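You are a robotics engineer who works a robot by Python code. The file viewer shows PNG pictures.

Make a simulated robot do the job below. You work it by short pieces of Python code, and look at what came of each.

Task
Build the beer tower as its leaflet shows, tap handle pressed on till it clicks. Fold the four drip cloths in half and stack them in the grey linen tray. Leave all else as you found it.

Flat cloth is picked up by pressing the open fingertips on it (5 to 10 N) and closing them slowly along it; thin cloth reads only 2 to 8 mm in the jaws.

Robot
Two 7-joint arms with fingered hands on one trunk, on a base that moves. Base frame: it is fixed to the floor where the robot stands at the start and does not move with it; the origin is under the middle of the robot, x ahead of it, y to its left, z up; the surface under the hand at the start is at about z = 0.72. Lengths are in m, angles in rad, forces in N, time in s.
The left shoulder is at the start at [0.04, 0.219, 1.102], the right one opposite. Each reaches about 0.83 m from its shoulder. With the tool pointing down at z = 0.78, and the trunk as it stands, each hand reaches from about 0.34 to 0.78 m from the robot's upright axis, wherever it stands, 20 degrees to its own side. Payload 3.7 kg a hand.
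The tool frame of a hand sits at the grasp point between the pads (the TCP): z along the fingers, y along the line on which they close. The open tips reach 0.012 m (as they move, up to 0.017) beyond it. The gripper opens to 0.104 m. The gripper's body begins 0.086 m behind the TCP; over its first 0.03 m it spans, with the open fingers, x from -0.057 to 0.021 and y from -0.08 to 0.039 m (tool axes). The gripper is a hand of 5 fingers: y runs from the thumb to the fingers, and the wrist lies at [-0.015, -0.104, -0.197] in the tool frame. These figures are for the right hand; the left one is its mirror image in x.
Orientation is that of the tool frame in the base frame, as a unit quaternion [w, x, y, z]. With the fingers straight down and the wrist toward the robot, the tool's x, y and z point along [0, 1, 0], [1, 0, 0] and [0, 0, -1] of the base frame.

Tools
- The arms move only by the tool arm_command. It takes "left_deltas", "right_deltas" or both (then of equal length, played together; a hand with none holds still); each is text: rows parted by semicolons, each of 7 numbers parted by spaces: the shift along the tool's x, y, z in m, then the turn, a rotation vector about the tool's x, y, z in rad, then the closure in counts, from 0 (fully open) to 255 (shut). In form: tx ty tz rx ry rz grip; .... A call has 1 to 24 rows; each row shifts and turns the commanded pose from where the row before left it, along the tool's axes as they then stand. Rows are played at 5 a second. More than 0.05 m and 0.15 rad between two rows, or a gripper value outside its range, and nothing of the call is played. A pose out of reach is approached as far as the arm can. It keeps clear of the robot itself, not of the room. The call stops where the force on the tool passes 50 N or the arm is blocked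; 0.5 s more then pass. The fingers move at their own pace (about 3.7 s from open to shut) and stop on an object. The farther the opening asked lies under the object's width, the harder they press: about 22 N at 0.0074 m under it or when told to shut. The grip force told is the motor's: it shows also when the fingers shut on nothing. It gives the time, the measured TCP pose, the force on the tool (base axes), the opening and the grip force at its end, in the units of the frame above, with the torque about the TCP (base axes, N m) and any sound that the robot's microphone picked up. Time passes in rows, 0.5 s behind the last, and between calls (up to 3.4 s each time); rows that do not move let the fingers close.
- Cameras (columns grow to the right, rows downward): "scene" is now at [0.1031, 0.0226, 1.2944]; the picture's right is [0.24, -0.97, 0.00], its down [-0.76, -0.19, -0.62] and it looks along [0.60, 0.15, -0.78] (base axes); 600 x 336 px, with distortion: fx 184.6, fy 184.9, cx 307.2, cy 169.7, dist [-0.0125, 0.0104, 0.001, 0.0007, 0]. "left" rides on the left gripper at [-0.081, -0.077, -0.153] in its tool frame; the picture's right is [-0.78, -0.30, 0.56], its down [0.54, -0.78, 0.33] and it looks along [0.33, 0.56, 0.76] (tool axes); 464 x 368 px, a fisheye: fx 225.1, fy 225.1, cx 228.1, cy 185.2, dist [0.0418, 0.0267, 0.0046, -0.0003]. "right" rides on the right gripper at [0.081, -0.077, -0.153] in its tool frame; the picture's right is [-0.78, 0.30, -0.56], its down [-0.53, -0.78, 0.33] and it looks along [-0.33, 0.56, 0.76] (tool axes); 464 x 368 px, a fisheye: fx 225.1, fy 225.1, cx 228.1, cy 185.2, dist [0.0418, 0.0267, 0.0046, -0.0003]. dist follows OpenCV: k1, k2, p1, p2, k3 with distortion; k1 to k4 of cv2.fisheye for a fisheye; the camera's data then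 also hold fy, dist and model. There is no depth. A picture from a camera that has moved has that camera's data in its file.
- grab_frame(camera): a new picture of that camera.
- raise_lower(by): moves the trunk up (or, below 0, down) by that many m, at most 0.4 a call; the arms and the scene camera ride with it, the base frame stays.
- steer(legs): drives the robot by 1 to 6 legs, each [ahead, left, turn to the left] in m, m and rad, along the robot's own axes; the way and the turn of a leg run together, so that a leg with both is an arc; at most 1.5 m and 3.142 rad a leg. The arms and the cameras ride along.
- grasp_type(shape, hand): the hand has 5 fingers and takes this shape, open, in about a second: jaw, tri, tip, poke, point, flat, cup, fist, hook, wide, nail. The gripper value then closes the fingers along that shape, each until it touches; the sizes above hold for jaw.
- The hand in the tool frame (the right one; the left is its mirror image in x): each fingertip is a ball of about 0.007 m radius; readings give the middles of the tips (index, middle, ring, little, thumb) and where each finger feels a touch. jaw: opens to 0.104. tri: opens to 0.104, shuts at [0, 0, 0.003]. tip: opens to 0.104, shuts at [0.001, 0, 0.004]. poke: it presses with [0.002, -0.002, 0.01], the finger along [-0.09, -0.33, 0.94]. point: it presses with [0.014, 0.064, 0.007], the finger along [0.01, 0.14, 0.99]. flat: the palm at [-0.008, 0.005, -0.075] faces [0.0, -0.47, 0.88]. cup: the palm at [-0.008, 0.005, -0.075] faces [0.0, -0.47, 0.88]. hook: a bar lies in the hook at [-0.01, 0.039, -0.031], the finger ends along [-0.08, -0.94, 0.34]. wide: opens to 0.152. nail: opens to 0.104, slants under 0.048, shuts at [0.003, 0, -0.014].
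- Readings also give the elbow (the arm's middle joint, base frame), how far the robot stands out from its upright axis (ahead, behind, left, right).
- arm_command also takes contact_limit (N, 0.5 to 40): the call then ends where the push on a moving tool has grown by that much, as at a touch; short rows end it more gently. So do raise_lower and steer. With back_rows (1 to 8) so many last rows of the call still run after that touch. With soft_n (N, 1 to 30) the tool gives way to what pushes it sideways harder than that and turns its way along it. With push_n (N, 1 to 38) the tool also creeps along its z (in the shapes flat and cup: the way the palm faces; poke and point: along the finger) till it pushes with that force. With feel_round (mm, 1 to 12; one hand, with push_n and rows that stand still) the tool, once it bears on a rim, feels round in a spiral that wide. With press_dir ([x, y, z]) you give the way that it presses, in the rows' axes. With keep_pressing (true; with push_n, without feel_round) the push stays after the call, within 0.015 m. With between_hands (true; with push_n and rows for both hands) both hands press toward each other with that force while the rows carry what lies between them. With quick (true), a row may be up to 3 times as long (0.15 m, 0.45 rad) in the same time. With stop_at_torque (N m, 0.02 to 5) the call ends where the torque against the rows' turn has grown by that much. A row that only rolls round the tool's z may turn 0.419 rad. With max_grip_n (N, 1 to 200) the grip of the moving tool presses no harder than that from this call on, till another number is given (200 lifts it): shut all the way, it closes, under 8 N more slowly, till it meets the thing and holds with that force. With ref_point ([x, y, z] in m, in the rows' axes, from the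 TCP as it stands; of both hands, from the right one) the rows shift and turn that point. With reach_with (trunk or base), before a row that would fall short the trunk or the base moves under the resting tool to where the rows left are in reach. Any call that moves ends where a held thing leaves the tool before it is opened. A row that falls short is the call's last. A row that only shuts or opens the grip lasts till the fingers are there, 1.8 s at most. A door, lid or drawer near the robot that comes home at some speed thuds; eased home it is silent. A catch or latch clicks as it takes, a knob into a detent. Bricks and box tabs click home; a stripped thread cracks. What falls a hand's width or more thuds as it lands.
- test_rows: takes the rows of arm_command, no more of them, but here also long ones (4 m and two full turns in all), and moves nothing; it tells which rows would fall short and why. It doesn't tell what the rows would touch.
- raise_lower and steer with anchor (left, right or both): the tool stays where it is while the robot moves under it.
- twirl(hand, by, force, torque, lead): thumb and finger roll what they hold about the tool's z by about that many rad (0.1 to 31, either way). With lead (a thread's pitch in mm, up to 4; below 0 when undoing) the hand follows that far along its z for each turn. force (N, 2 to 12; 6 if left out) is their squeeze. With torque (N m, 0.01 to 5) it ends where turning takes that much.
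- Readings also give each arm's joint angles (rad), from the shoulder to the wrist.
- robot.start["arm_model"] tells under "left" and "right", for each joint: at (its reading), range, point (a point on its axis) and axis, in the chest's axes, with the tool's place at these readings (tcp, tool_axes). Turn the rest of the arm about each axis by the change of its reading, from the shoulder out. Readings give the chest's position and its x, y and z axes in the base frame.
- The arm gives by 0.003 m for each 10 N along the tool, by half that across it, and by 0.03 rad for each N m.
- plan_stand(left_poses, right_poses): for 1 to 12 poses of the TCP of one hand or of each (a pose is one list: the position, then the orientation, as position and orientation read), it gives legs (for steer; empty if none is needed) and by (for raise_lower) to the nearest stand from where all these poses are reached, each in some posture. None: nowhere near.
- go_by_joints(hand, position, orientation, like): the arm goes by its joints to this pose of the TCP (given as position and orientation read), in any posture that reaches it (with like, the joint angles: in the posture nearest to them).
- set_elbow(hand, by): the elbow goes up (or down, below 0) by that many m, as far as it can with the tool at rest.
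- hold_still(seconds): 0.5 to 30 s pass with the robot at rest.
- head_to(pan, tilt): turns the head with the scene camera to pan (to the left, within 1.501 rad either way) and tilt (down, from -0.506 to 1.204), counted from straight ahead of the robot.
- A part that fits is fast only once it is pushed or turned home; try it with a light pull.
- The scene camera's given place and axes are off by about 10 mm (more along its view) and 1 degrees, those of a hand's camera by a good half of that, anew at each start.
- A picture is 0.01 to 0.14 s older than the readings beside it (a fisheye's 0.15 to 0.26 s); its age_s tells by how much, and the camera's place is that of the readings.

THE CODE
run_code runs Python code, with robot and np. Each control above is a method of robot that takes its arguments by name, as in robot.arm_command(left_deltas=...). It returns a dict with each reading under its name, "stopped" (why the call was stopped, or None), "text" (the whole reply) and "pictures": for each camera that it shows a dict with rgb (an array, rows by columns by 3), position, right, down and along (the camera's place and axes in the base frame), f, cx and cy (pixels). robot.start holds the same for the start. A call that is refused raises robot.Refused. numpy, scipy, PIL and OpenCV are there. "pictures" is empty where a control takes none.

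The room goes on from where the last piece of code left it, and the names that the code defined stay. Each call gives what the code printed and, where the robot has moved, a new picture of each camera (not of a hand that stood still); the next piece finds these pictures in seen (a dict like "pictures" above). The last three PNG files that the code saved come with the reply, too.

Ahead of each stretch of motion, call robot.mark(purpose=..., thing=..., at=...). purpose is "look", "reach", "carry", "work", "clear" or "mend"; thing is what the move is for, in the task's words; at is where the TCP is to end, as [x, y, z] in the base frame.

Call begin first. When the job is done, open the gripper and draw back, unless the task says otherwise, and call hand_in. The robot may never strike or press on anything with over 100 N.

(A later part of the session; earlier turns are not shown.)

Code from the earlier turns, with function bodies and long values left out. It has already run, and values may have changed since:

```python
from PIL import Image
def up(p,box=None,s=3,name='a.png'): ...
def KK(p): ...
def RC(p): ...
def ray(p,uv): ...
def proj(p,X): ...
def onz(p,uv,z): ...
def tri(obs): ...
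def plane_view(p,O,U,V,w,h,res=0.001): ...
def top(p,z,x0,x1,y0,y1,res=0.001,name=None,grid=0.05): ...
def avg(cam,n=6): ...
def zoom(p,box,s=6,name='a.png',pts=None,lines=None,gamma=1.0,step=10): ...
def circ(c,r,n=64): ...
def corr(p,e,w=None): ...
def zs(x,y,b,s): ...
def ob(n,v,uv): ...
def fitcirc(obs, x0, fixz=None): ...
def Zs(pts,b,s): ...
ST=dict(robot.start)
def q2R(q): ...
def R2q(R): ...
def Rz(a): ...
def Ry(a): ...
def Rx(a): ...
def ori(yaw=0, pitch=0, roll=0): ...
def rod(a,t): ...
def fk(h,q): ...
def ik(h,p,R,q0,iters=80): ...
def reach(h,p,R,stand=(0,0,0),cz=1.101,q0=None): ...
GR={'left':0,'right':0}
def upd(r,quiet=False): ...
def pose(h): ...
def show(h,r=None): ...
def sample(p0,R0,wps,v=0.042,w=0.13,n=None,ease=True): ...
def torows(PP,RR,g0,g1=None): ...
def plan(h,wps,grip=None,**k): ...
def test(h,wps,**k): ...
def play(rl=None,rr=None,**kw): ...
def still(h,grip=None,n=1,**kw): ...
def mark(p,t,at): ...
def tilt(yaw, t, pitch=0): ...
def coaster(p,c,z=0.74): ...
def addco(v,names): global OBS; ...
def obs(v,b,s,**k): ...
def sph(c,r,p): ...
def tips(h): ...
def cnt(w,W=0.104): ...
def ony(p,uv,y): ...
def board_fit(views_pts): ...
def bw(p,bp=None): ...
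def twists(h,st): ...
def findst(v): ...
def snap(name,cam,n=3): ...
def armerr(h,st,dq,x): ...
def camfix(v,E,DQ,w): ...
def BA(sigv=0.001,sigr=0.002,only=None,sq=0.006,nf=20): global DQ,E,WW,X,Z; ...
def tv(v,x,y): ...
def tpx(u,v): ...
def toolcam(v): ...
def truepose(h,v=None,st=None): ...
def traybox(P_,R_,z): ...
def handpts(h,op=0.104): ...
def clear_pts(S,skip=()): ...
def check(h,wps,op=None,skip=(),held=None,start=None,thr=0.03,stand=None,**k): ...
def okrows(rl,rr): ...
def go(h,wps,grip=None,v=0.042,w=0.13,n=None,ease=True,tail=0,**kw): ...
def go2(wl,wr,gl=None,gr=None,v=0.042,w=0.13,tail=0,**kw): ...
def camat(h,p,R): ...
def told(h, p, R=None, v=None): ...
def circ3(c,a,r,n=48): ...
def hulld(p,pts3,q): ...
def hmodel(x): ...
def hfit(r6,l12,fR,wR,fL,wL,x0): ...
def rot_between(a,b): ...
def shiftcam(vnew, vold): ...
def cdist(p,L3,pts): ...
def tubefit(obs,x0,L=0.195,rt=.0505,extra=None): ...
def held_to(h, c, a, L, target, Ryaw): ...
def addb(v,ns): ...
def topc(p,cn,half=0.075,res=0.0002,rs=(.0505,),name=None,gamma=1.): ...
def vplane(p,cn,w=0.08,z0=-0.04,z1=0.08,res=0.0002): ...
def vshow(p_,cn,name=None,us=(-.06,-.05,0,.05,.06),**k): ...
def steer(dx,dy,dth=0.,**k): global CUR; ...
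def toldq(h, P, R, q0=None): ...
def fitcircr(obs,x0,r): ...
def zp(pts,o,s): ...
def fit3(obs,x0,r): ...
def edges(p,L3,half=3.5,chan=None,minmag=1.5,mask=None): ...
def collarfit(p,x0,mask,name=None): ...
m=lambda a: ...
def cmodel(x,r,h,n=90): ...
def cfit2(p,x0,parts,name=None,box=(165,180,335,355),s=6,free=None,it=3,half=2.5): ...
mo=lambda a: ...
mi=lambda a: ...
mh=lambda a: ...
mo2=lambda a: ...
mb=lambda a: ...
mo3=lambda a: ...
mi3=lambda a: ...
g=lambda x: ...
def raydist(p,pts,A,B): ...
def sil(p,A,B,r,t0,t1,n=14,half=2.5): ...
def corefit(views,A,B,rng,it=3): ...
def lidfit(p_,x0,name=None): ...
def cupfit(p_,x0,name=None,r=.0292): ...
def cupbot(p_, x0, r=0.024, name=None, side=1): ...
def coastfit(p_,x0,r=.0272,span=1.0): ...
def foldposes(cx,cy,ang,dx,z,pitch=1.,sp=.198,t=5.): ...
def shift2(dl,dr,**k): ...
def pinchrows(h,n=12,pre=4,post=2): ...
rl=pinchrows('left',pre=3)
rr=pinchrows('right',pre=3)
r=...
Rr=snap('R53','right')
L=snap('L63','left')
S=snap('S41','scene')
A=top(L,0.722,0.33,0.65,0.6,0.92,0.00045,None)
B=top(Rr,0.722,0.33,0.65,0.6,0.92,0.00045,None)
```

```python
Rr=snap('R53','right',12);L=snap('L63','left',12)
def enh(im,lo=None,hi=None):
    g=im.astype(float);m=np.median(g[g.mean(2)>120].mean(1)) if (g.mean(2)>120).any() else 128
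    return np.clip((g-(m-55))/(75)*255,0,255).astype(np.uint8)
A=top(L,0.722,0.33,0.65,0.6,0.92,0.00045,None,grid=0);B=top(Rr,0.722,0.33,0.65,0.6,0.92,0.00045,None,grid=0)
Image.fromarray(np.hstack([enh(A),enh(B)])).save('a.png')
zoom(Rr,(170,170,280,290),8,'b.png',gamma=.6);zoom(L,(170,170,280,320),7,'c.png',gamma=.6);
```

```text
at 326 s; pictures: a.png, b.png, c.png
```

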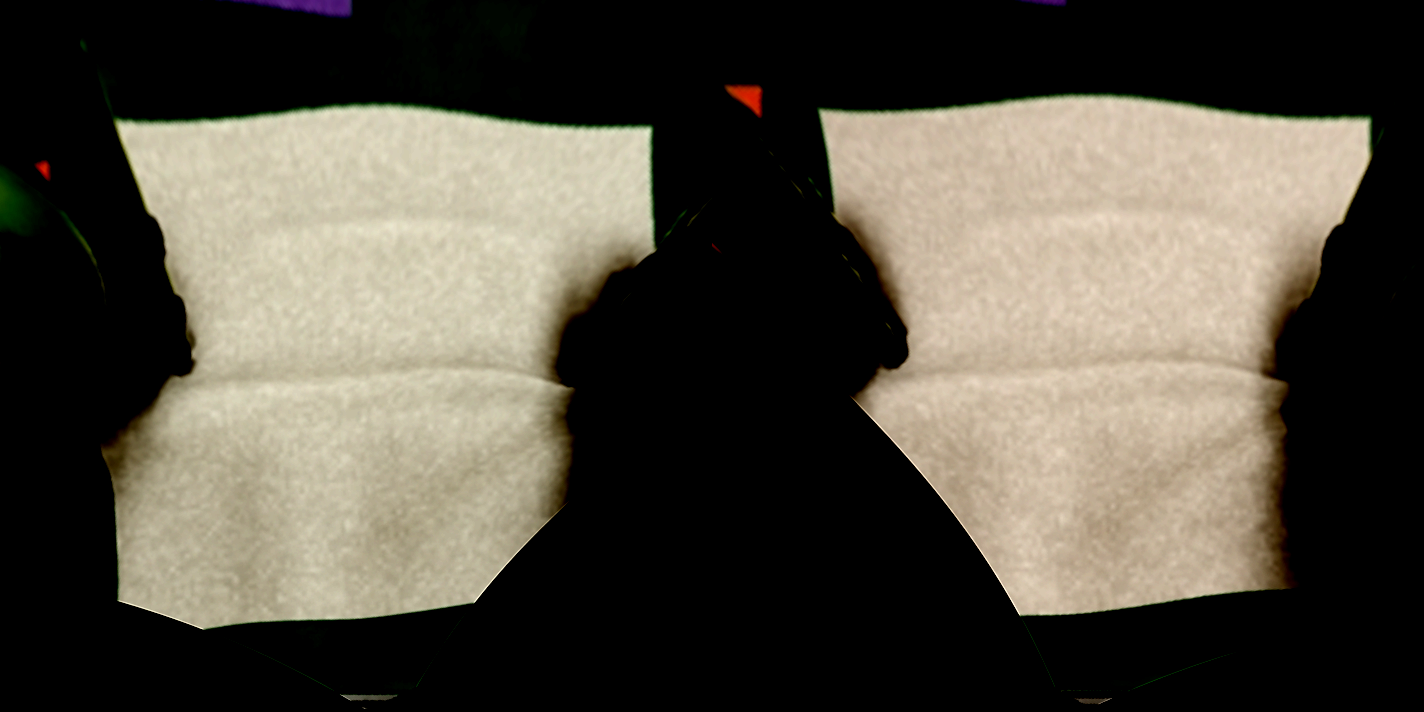

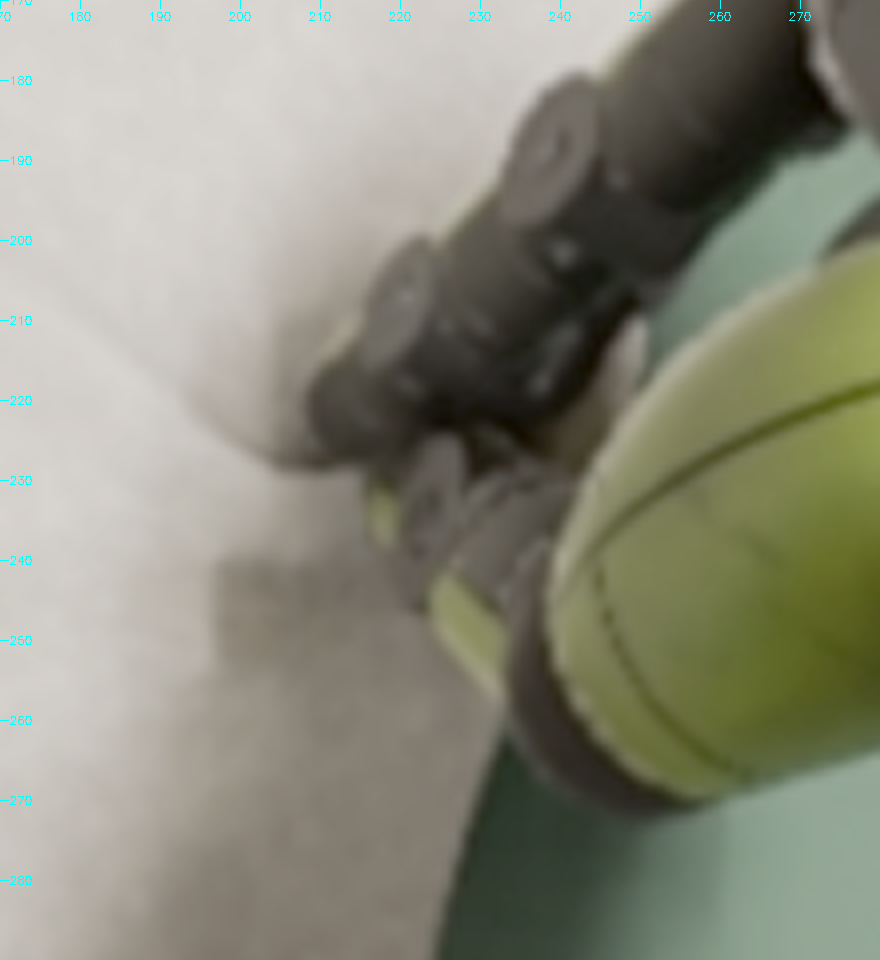

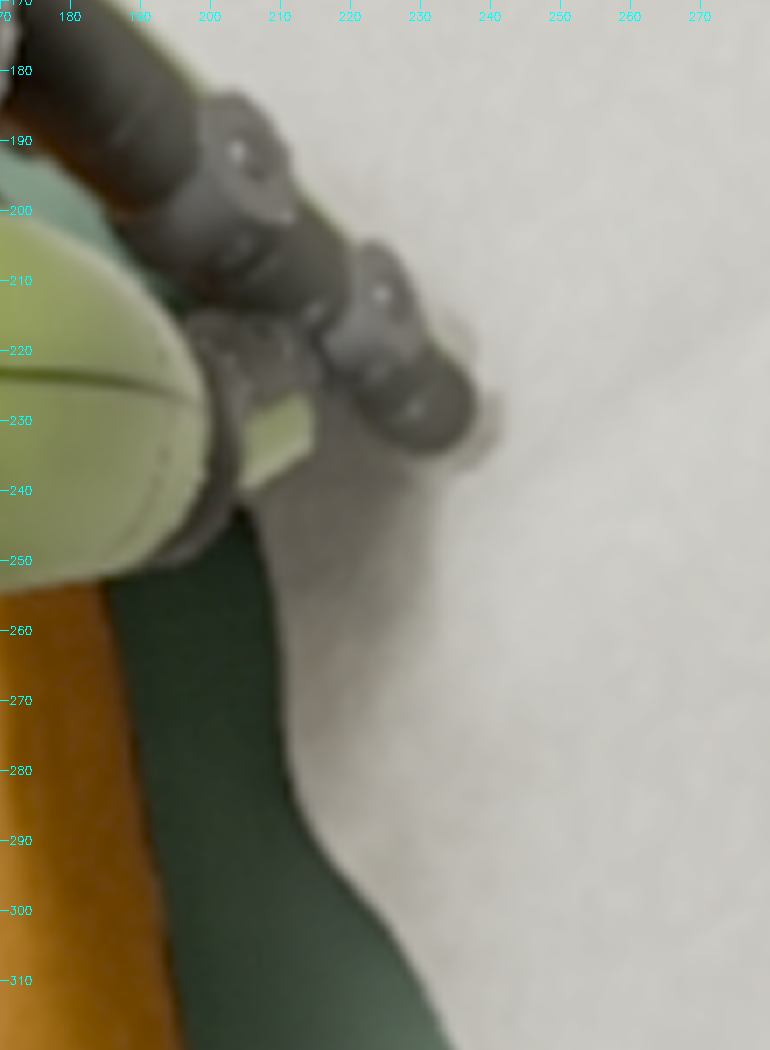

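```python
mark('mend','white drip cloth',(pose('left')[0]+[0,0,0.025]).round(4).tolist())
rl=plan('left',[(pose('left')[0]+[0,0,0.025],None)],n=6);rr=plan('right',[(pose('right')[0]+[0,0,0.02],None)],n=6)
rl=[' '.join(x.split()[:6])+' %d'%(255 if i<2 else cnt(.104,.152)) for i,x in enumerate(rl)]
rl+=['0 0 0 0 0 0 %d'%cnt(.104,.152)]*3;rr+=['0 0 0 0 0 0 255']*3
r=play(rl,rr);show('left');show('right',r)
print(ST['left_fingertips'],ST['right_fingertips'])
Rr=snap('R54','right',6);L=snap('L64','left',6);S=snap('S42','scene')
A=top(L,0.722,0.33,0.65,0.6,0.92,0.00045,None);B=top(Rr,0.722,0.33,0.65,0.6,0.92,0.00045,None)
Image.fromarray(np.hstack([A,B])).save('a.png')
zoom(Rr,(150,150,280,310),6,'b.png',gamma=.8);
```

```text
STOPPED: stopped in row 5 (right hand): the held thing left the tool; the commanded pose is now the measured one
left p [0.4903 0.8378 0.7531] F [0.1, 0.1, 0.7] T [0.01, 0.06, -0.03] open 0.1032 gf 0.1 elbow [0.1789, 1.09, 0.951] q [0.485, 0.443, -0.92, 1.646, 0.197, -1.096, 0.915] t 327.8
right p [0.483  0.6532 0.7507] F [-0.2, 0.1, -0.2] T [-0.02, -0.06, -0.05] open 0.0 gf 0.1 elbow [0.1669, 0.418, 0.9399] q [0.428, 0.407, -0.866, 1.672, 0.099, -1.18, 0.986] t 327.8
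    left joints allow a turn about the tool's z of: [2.443, -2.443]
    right joints allow a turn about the tool's z of: [2.618, -2.793]
    stopped in row 5 (right hand): the held thing left the tool; the commanded pose is now the measured one
[[-0.0068, 0.0565, 0.0041], [0.0113, 0.0576, 0.0039], [0.0273, 0.0579, 0.0004], [0.0431, 0.0564, -0.0195], [0.0, -0.0589, 0.003]] [[0.0058, -0.0031, 0.002], [-0.0112, 0.0138, 0.005], [-0.0269, 0.0002, 0.0], [-0.043, 0.0021, -0.0114], [-0.0051, -0.0019, 0.0013]]
at 328 s; pictures: scene, right, left, a.png, b.png
```

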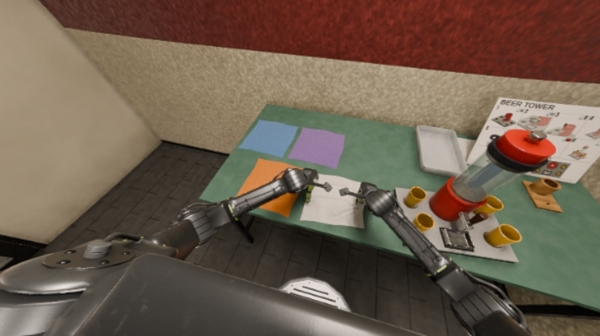

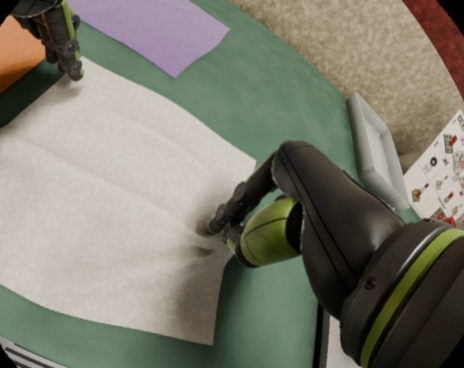

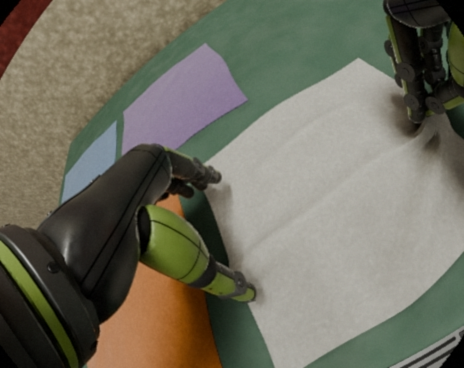

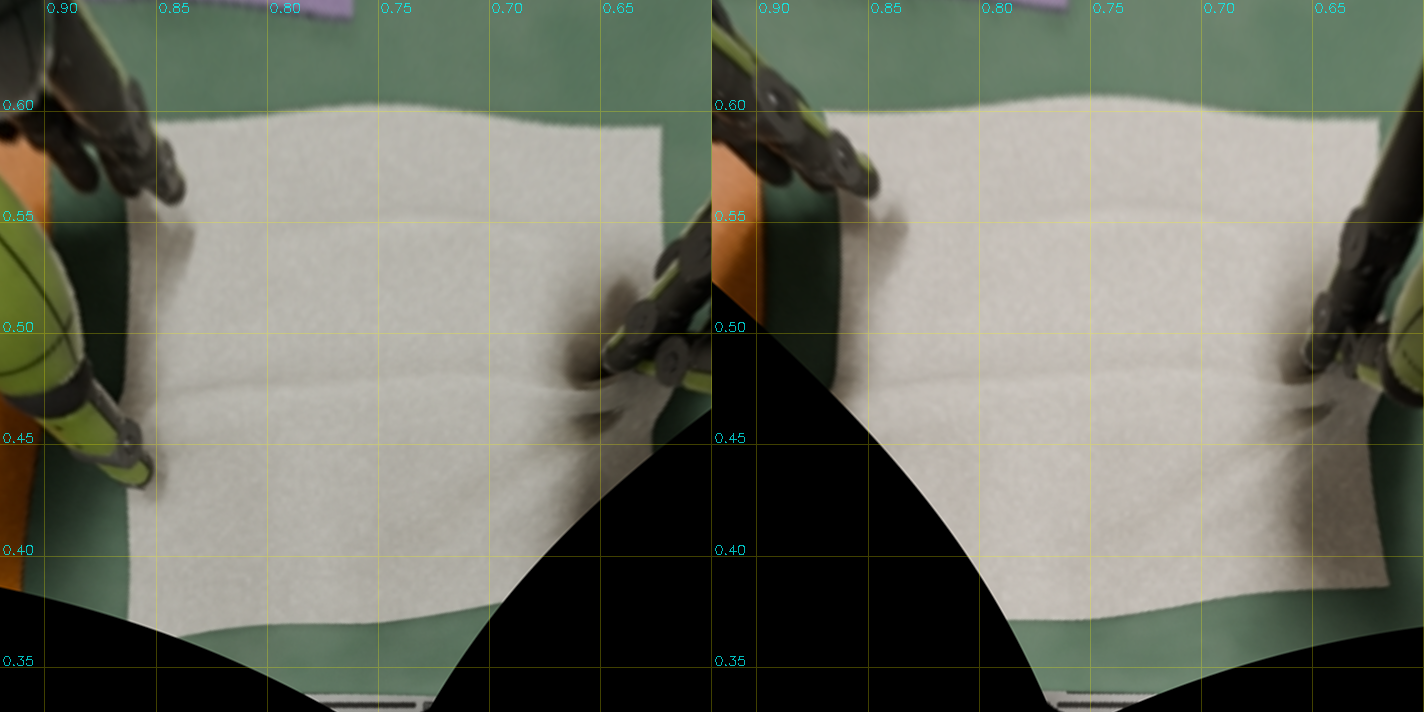

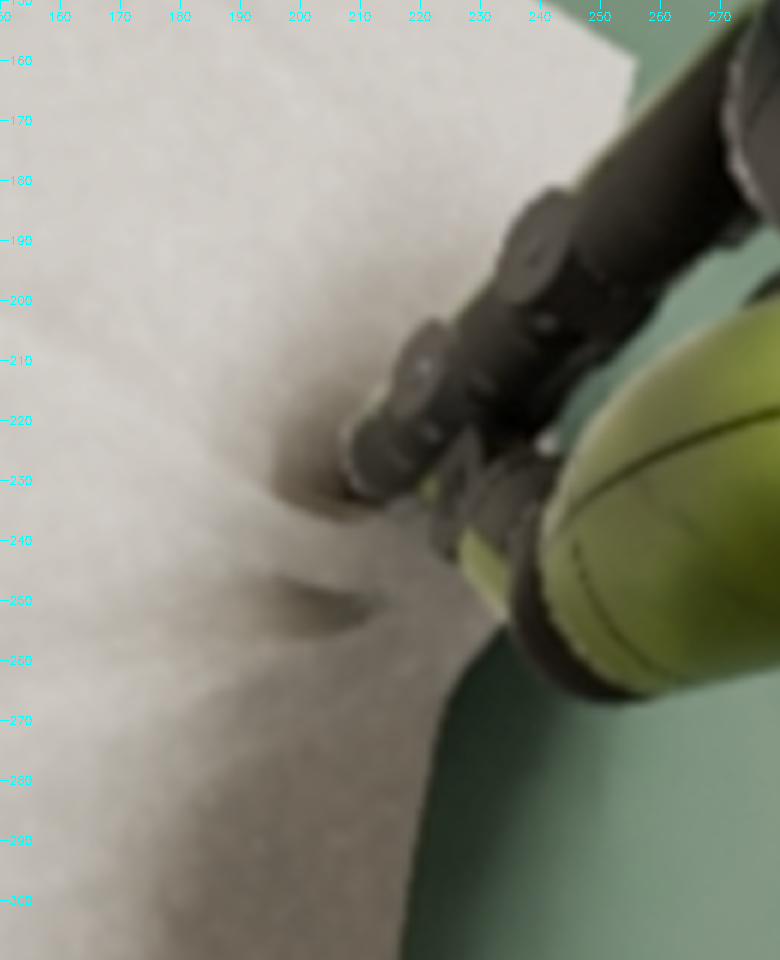

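```python
r=upd(robot.hold_still(seconds=0.5));show('left');show('right',r)
print(ST['left_fingertips'],ST['right_fingertips'],GR)
Rr=snap('R55','right',6);L=snap('L65','left',6);S=snap('S43','scene')
A=top(L,0.722,0.33,0.65,0.6,0.92,0.00045,None);B=top(Rr,0.722,0.33,0.65,0.6,0.92,0.00045,None)
Image.fromarray(np.hstack([A,B])).save('a.png')
zoom(Rr,(150,150,280,310),6,'b.png',gamma=.8);zoom(L,(350,60,464,200),7,'c.png',gamma=.8);
```

```text
left p [0.4904 0.8378 0.7531] F [0.1, 0.0, 0.4] T [0.02, 0.04, -0.03] open 0.1035 gf 0.1 elbow [0.1789, 1.09, 0.951] q [0.485, 0.443, -0.92, 1.646, 0.197, -1.094, 0.915] t 328.4
right p [0.4828 0.6531 0.7505] F [-0.4, 0.2, -0.1] T [-0.02, -0.07, -0.06] open 0.0 gf 2.9 elbow [0.1661, 0.418, 0.9399] q [0.426, 0.407, -0.866, 1.67, 0.099, -1.18, 0.986] t 328.4
    left_mean force: [0.08, 0.22, 0.63]
    right_mean force: [-0.4, 0.18, -0.09]
[[-0.0064, 0.0582, 0.0026], [0.0113, 0.0576, 0.0039], [0.0271, 0.0592, -0.0003], [0.0431, 0.0564, -0.0195], [0.0008, -0.0599, 0.0021]] [[0.0062, -0.0015, 0.003], [-0.0105, 0.0084, 0.0054], [-0.0268, 0.0042, -0.0001], [-0.0431, 0.0061, -0.0123], [-0.0046, -0.0021, 0.0013]] {'left': 81, 'right': 255}
at 329 s; pictures: scene, a.png, b.png, c.png
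```

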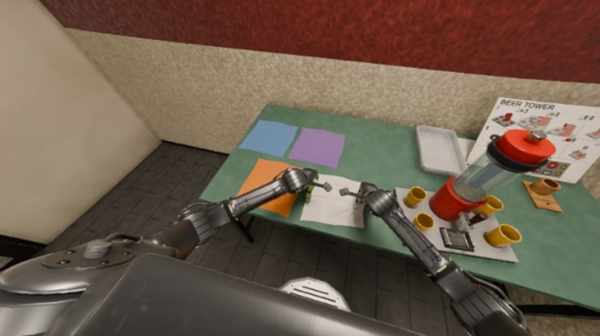

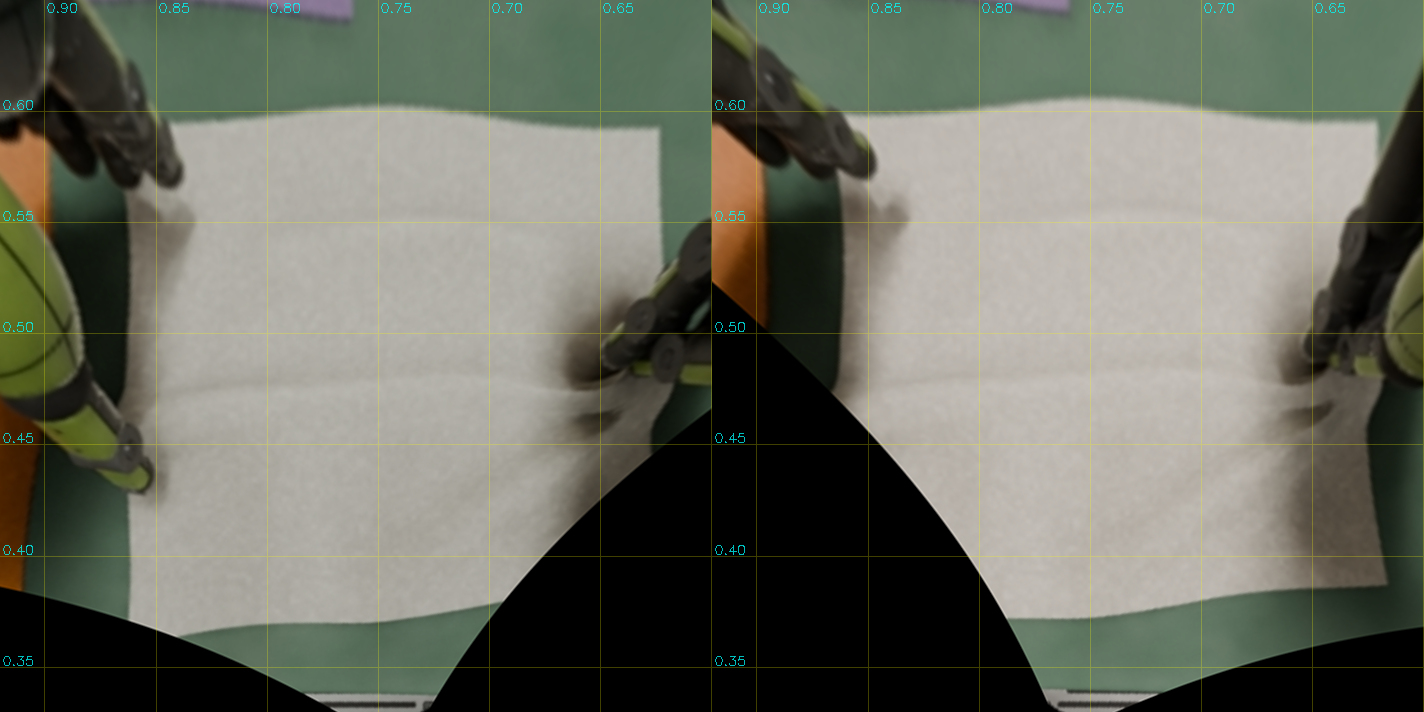

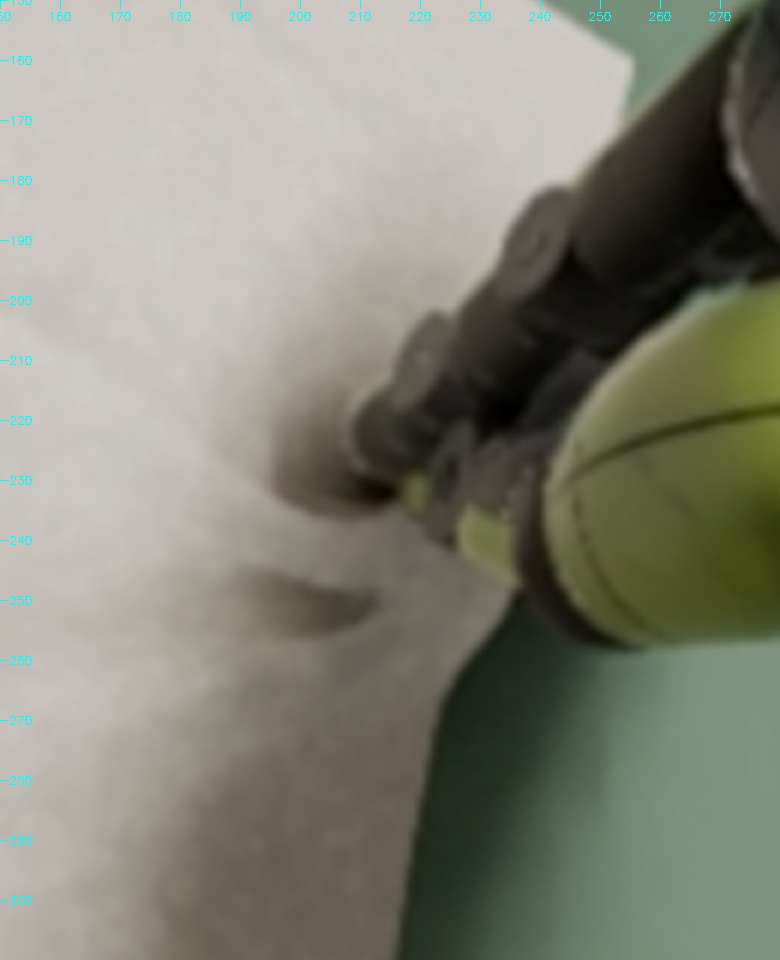

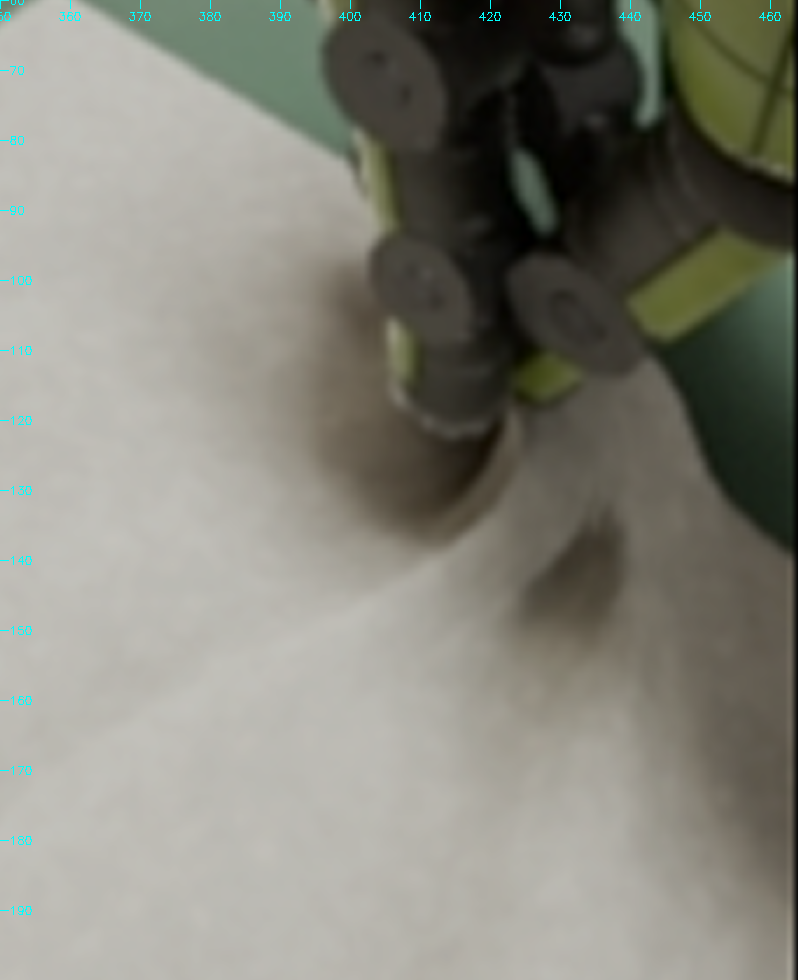

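```python
upd(robot.grasp_type(shape='jaw',hand='left'));GR['left']=0
Rn=Rz(-8)@ori(0,0.3)@Ry(-5);pT,RT=toldq('left',np.array([0.469,0.8375,0.7355]),Rn)
mark('mend','white drip cloth',pT.round(4).tolist())
r=go('left',[(pT+[0,0,0.012],RT),(pT,RT)],v=0.012)
r=still('left',0,n=4,push_n=7)
print(ST['left_fingertips'],r.get('left_mean force'))
L=snap('L66','left');Rr=snap('R56','right')
A=top(L,0.722,0.33,0.65,0.6,0.92,0.00045,None);B=top(Rr,0.722,0.33,0.65,0.6,0.92,0.00045,None)
Image.fromarray(np.hstack([A,B])).save('a.png');show('right')
```

```text
left p [0.4667 0.8317 0.737 ] F [0.1, 0.0, 0.7] T [0.03, 0.06, -0.02] open 0.0983 gf 0.1 elbow [0.1659, 1.0971, 0.947] q [0.44, 0.469, -0.946, 1.674, 0.199, -1.035, 0.874] t 331.0
    left joints allow a turn about the tool's z of: [2.618, -1.92]
left p [0.4676 0.8309 0.7308] F [-0.3, 1.3, 6.5] T [0.08, 0.05, 0.05] open 0.098 gf 0.1 elbow [0.1651, 1.094, 0.9461] q [0.435, 0.461, -0.948, 1.649, 0.187, -1.012, 0.876] t 332.0
    left_mean force: [-0.01, 0.54, 2.53]
    right_mean force: [-0.31, 0.07, -0.05]
    left joints allow a turn about the tool's z of: [2.443, -1.745]
[[-0.0064, 0.0582, 0.0026], [0.0129, 0.0599, 0.0039], [0.0271, 0.0592, -0.0003], [0.0431, 0.0564, -0.0195], [0.0001, -0.0605, 0.001]] [-0.01, 0.54, 2.53]
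right p [0.4823 0.6532 0.7505] F [-0.5, -0.1, -0.2] T [0.02, -0.07, -0.04] open 0.0 gf 2.7 elbow [0.167, 0.4181, 0.9399] q [0.428, 0.407, -0.866, 1.669, 0.099, -1.18, 0.986] t 332.0
at 332 s; pictures: scene, left, a.png
```

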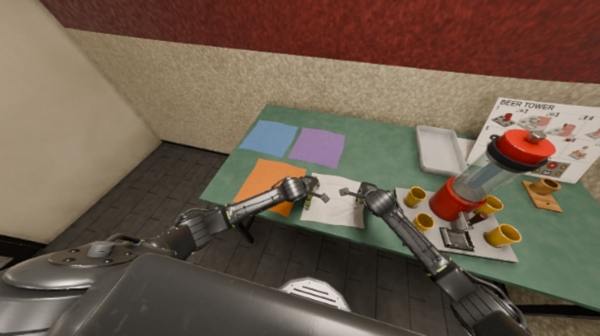

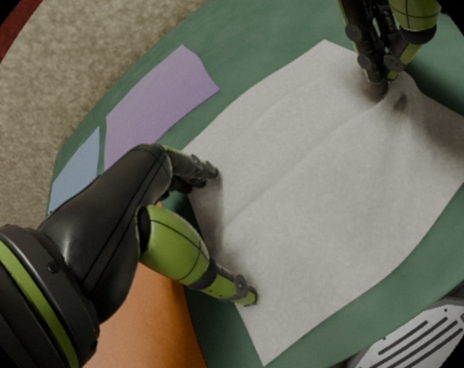

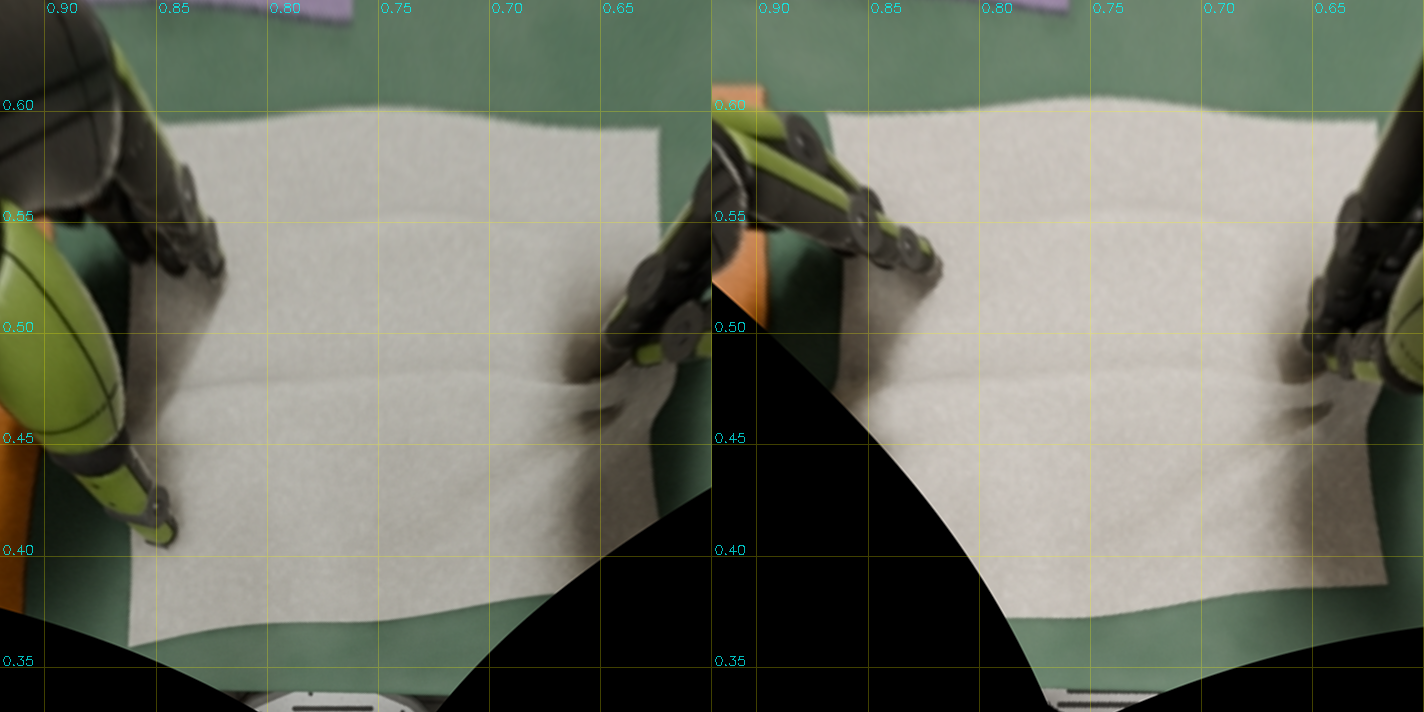

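```python
r=still('left',255,n=6,push_n=7,max_grip_n=7)
print(ST['left_fingertips'])
L=snap('L67','left');Rr=snap('R57','right')
A=top(L,0.722,0.33,0.65,0.6,0.92,0.00045,None);B=top(Rr,0.722,0.33,0.65,0.6,0.92,0.00045,None)
Image.fromarray(np.hstack([A,B])).save('a.png');zoom(L,(160,150,300,320),6,'b.png',gamma=.8);
```

```text
left p [0.4678 0.8297 0.7323] F [-1.0, 0.3, 7.3] T [0.09, 0.1, 0.0] open 0.09 gf 7.3 elbow [0.1679, 1.0939, 0.9471] q [0.443, 0.457, -0.949, 1.648, 0.201, -1.023, 0.864] t 335.4
    left_mean force: [-0.85, 0.51, 7.73]
    right_mean force: [-0.52, 0.11, -0.06]
    left joints allow a turn about the tool's z of: [2.443, -1.745]
[[-0.0061, 0.0493, 0.0058], [0.0112, 0.0511, 0.0036], [0.0272, 0.047, 0.0001], [0.0423, 0.0485, -0.0135], [-0.0004, -0.0481, 0.0039]]
at 335 s; pictures: scene, left, a.png, b.png
```

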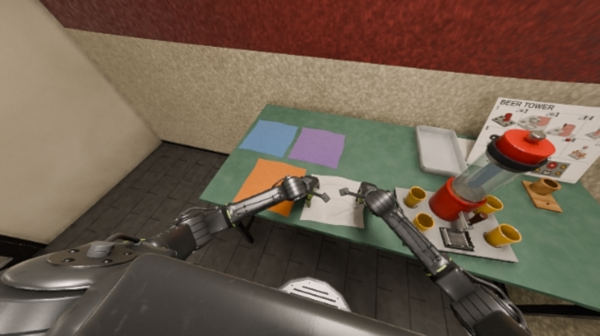

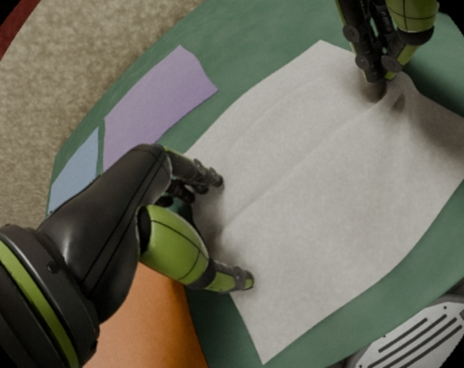

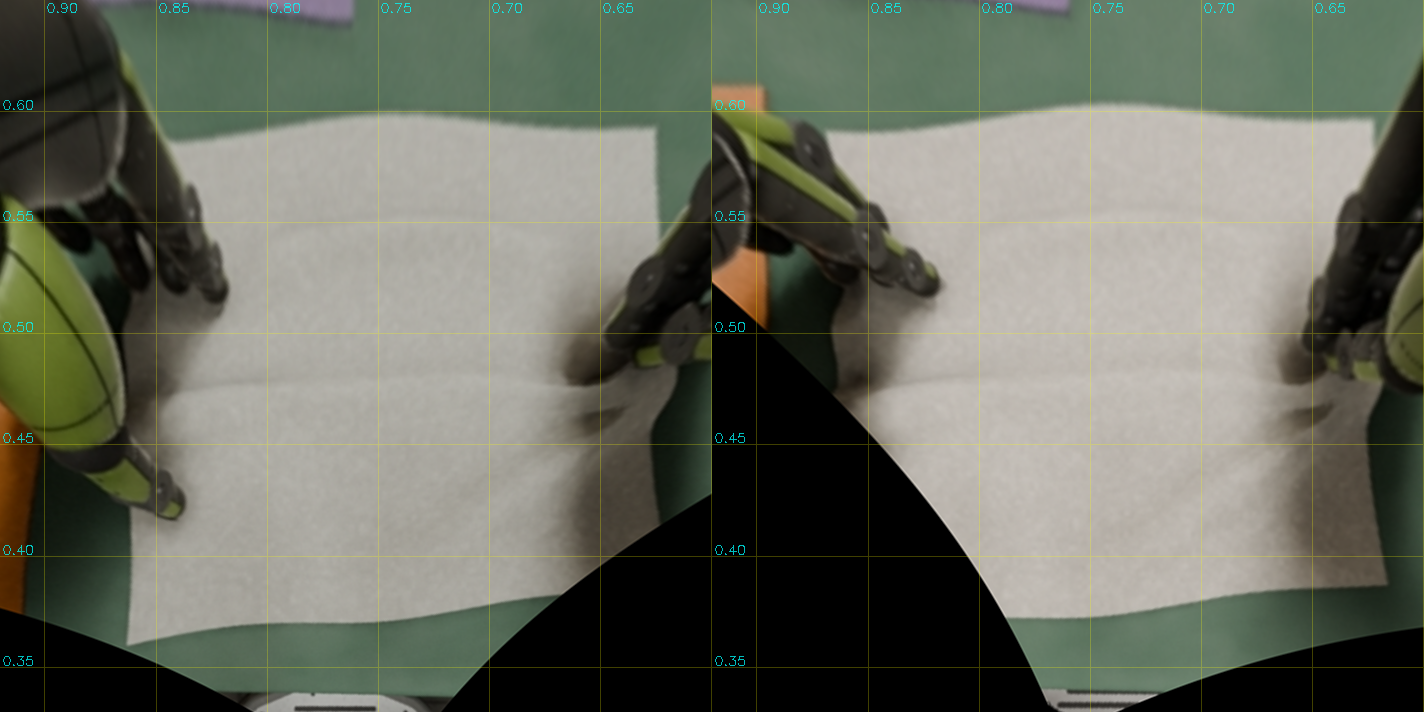

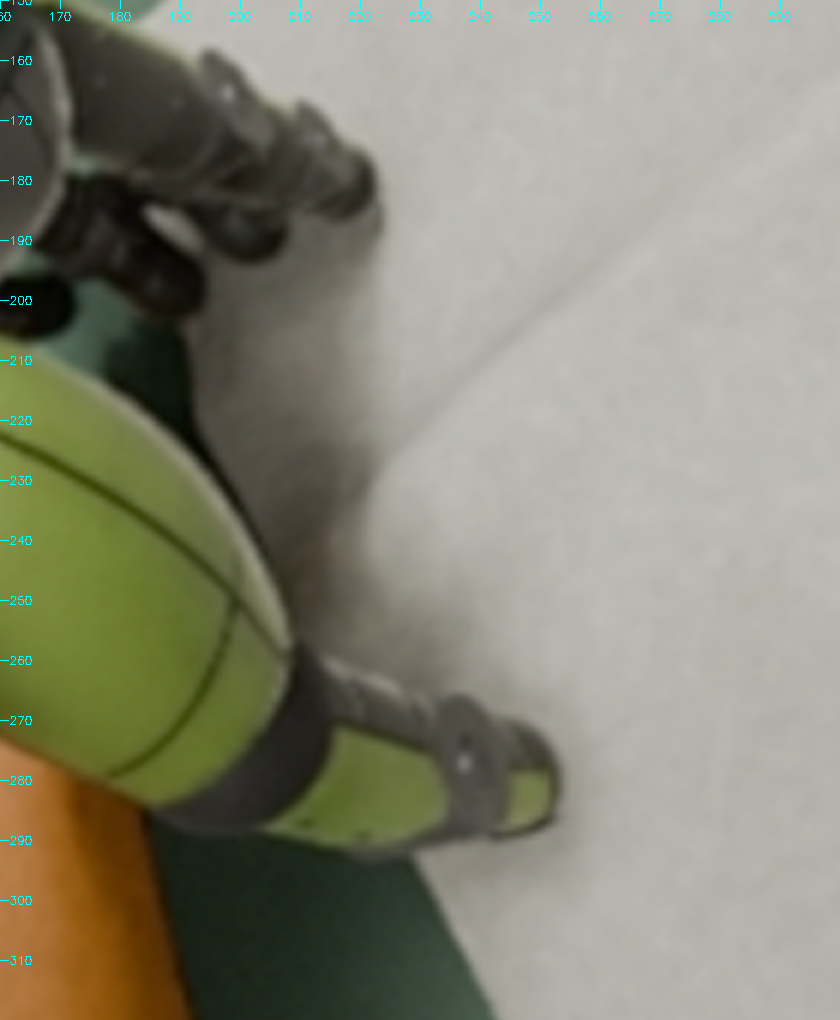

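```python
r=still('left',255,n=5,push_n=6,max_grip_n=13)
print(ST['left_fingertips'])
L=snap('L68','left');Rr=snap('R58','right')
A=top(L,0.722,0.33,0.65,0.6,0.92,0.00045,None);B=top(Rr,0.722,0.33,0.65,0.6,0.92,0.00045,None)
Image.fromarray(np.hstack([A,B])).save('a.png');zoom(L,(160,150,300,320),6,'b.png',gamma=.8);zoom(Rr,(0,30,130,180),7,'c.png',gamma=.8);
```

```text
left p [0.4686 0.8308 0.7317] F [2.0, -0.2, 3.1] T [0.02, -0.02, -0.06] open 0.0442 gf 12.4 elbow [0.167, 1.0949, 0.947] q [0.442, 0.461, -0.949, 1.651, 0.199, -1.023, 0.864] t 336.9
    left_mean force: [-1.58, 0.21, 6.28]
    right_mean force: [-0.51, 0.18, -0.07]
    left joints allow a turn about the tool's z of: [2.618, -1.745]
[[-0.0058, 0.0297, 0.003], [0.0111, 0.0331, 0.0032], [0.0272, 0.0334, 0.0001], [0.0433, 0.0398, -0.0123], [-0.0022, -0.0165, 0.001]]
at 338 s; pictures: scene, left, a.png, b.png, c.png
```

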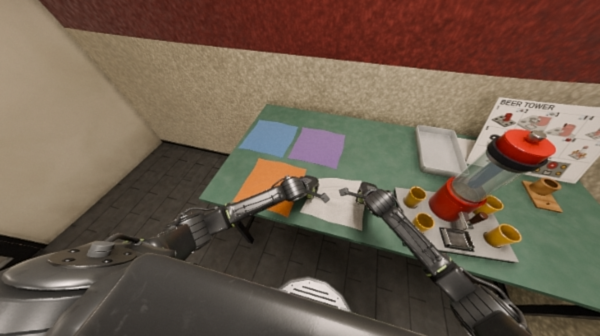

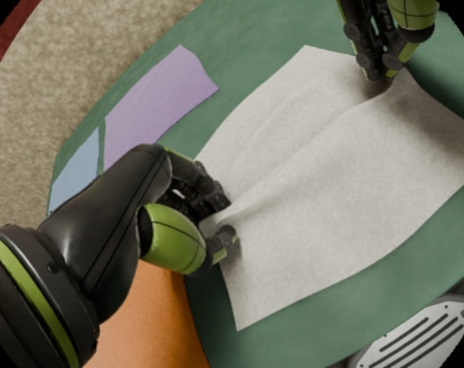

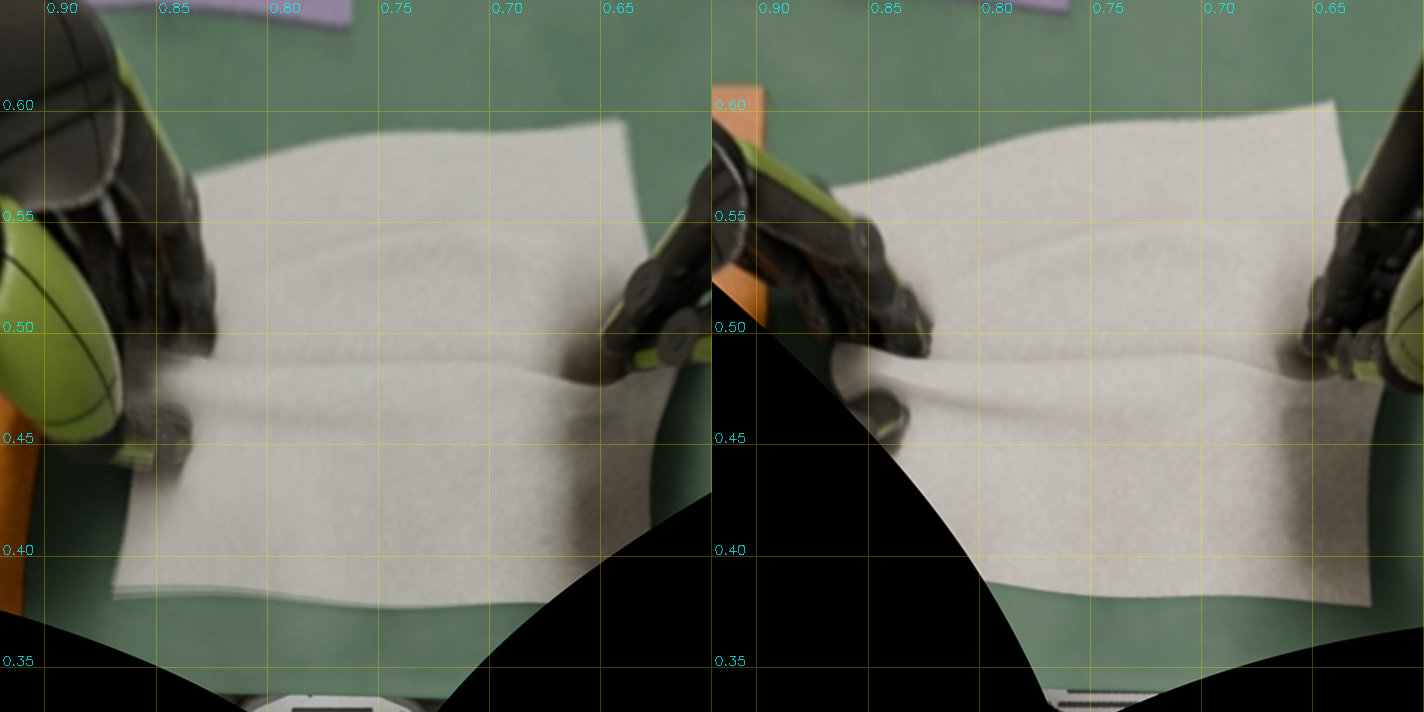

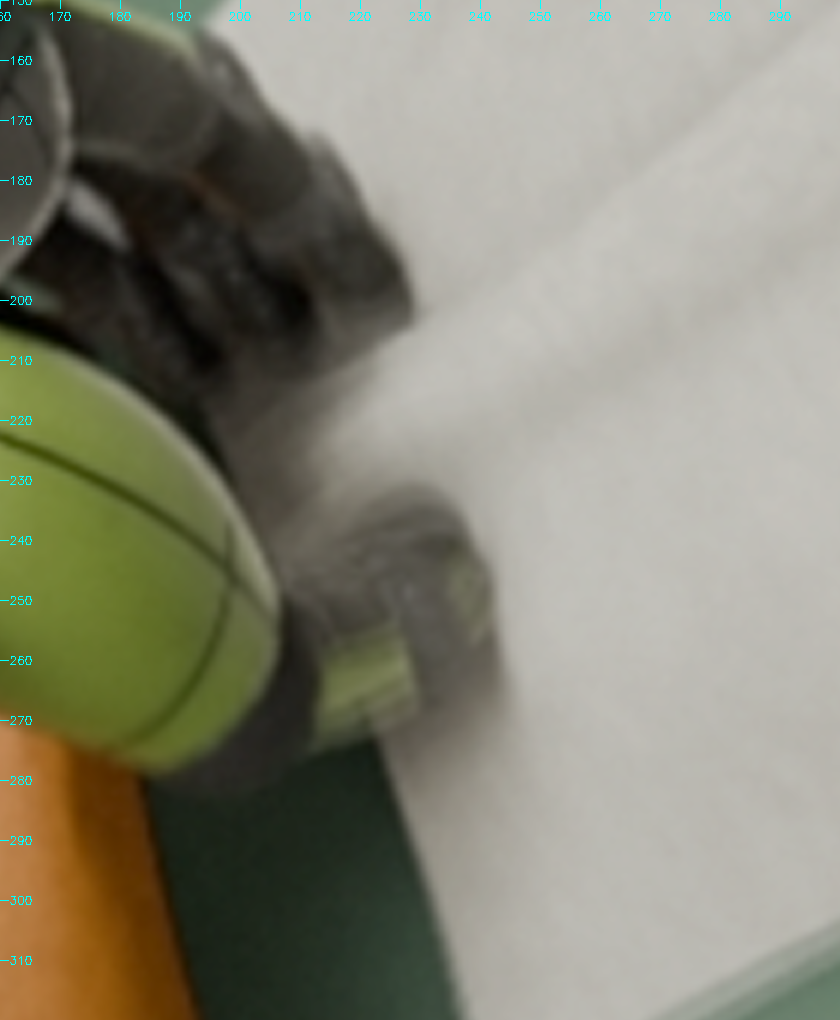

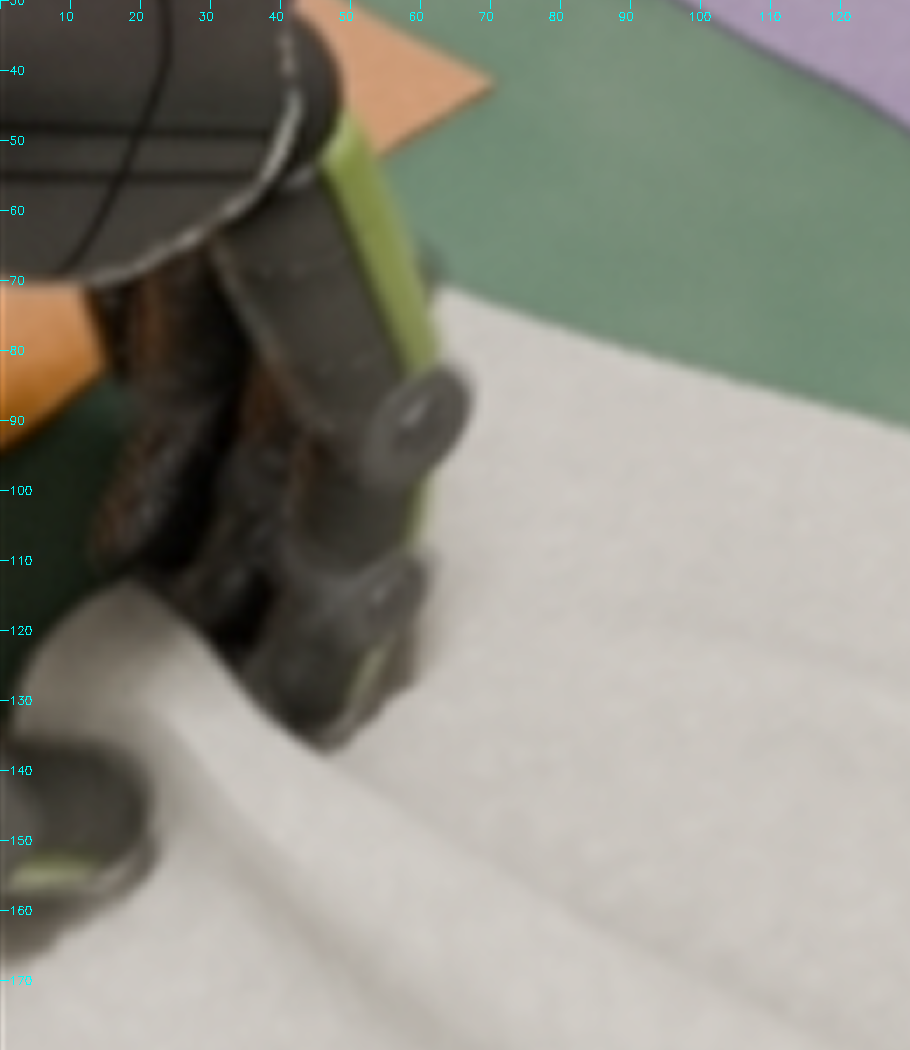

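```python
r=still('left',255,n=5,push_n=5)
print(ST['left_fingertips'],ST['right_fingertips']);show('right')
L=snap('L69','left');Rr=snap('R59','right')
A=top(L,0.722,0.33,0.65,0.6,0.92,0.00045,None);B=top(Rr,0.722,0.33,0.65,0.6,0.92,0.00045,None)
Image.fromarray(np.hstack([A,B])).save('a.png');zoom(L,(160,150,300,320),6,'b.png',gamma=.8);zoom(Rr,(0,30,130,180),7,'c.png',gamma=.8);
```

```text
left p [0.4678 0.8313 0.7328] F [1.5, 0.4, 5.1] T [0.0, -0.01, -0.05] open 0.0168 gf 13.5 elbow [0.167, 1.0949, 0.947] q [0.442, 0.463, -0.949, 1.655, 0.197, -1.026, 0.866] t 339.8
    left_mean force: [1.24, 0.29, 4.86]
    right_mean force: [-0.48, 0.05, -0.21]
    left joints allow a turn about the tool's z of: [2.443, -1.745]
[[-0.0058, 0.0161, 0.0029], [0.0108, 0.0141, 0.0029], [0.0269, 0.0114, -0.0003], [0.0422, 0.026, -0.0119], [-0.0008, -0.0029, -0.0012]] [[0.0073, 0.0017, 0.0037], [-0.0118, 0.0075, 0.0046], [-0.0268, 0.0042, -0.0001], [-0.0431, 0.0061, -0.0123], [-0.004, -0.0028, 0.0019]]
right p [0.4829 0.6534 0.7506] F [-0.3, -0.2, -0.1] T [0.01, -0.05, -0.03] open 0.0 gf 2.7 elbow [0.1668, 0.418, 0.94] q [0.428, 0.407, -0.866, 1.67, 0.099, -1.18, 0.986] t 339.8
at 340 s; pictures: scene, left, a.png, b.png, c.png
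```

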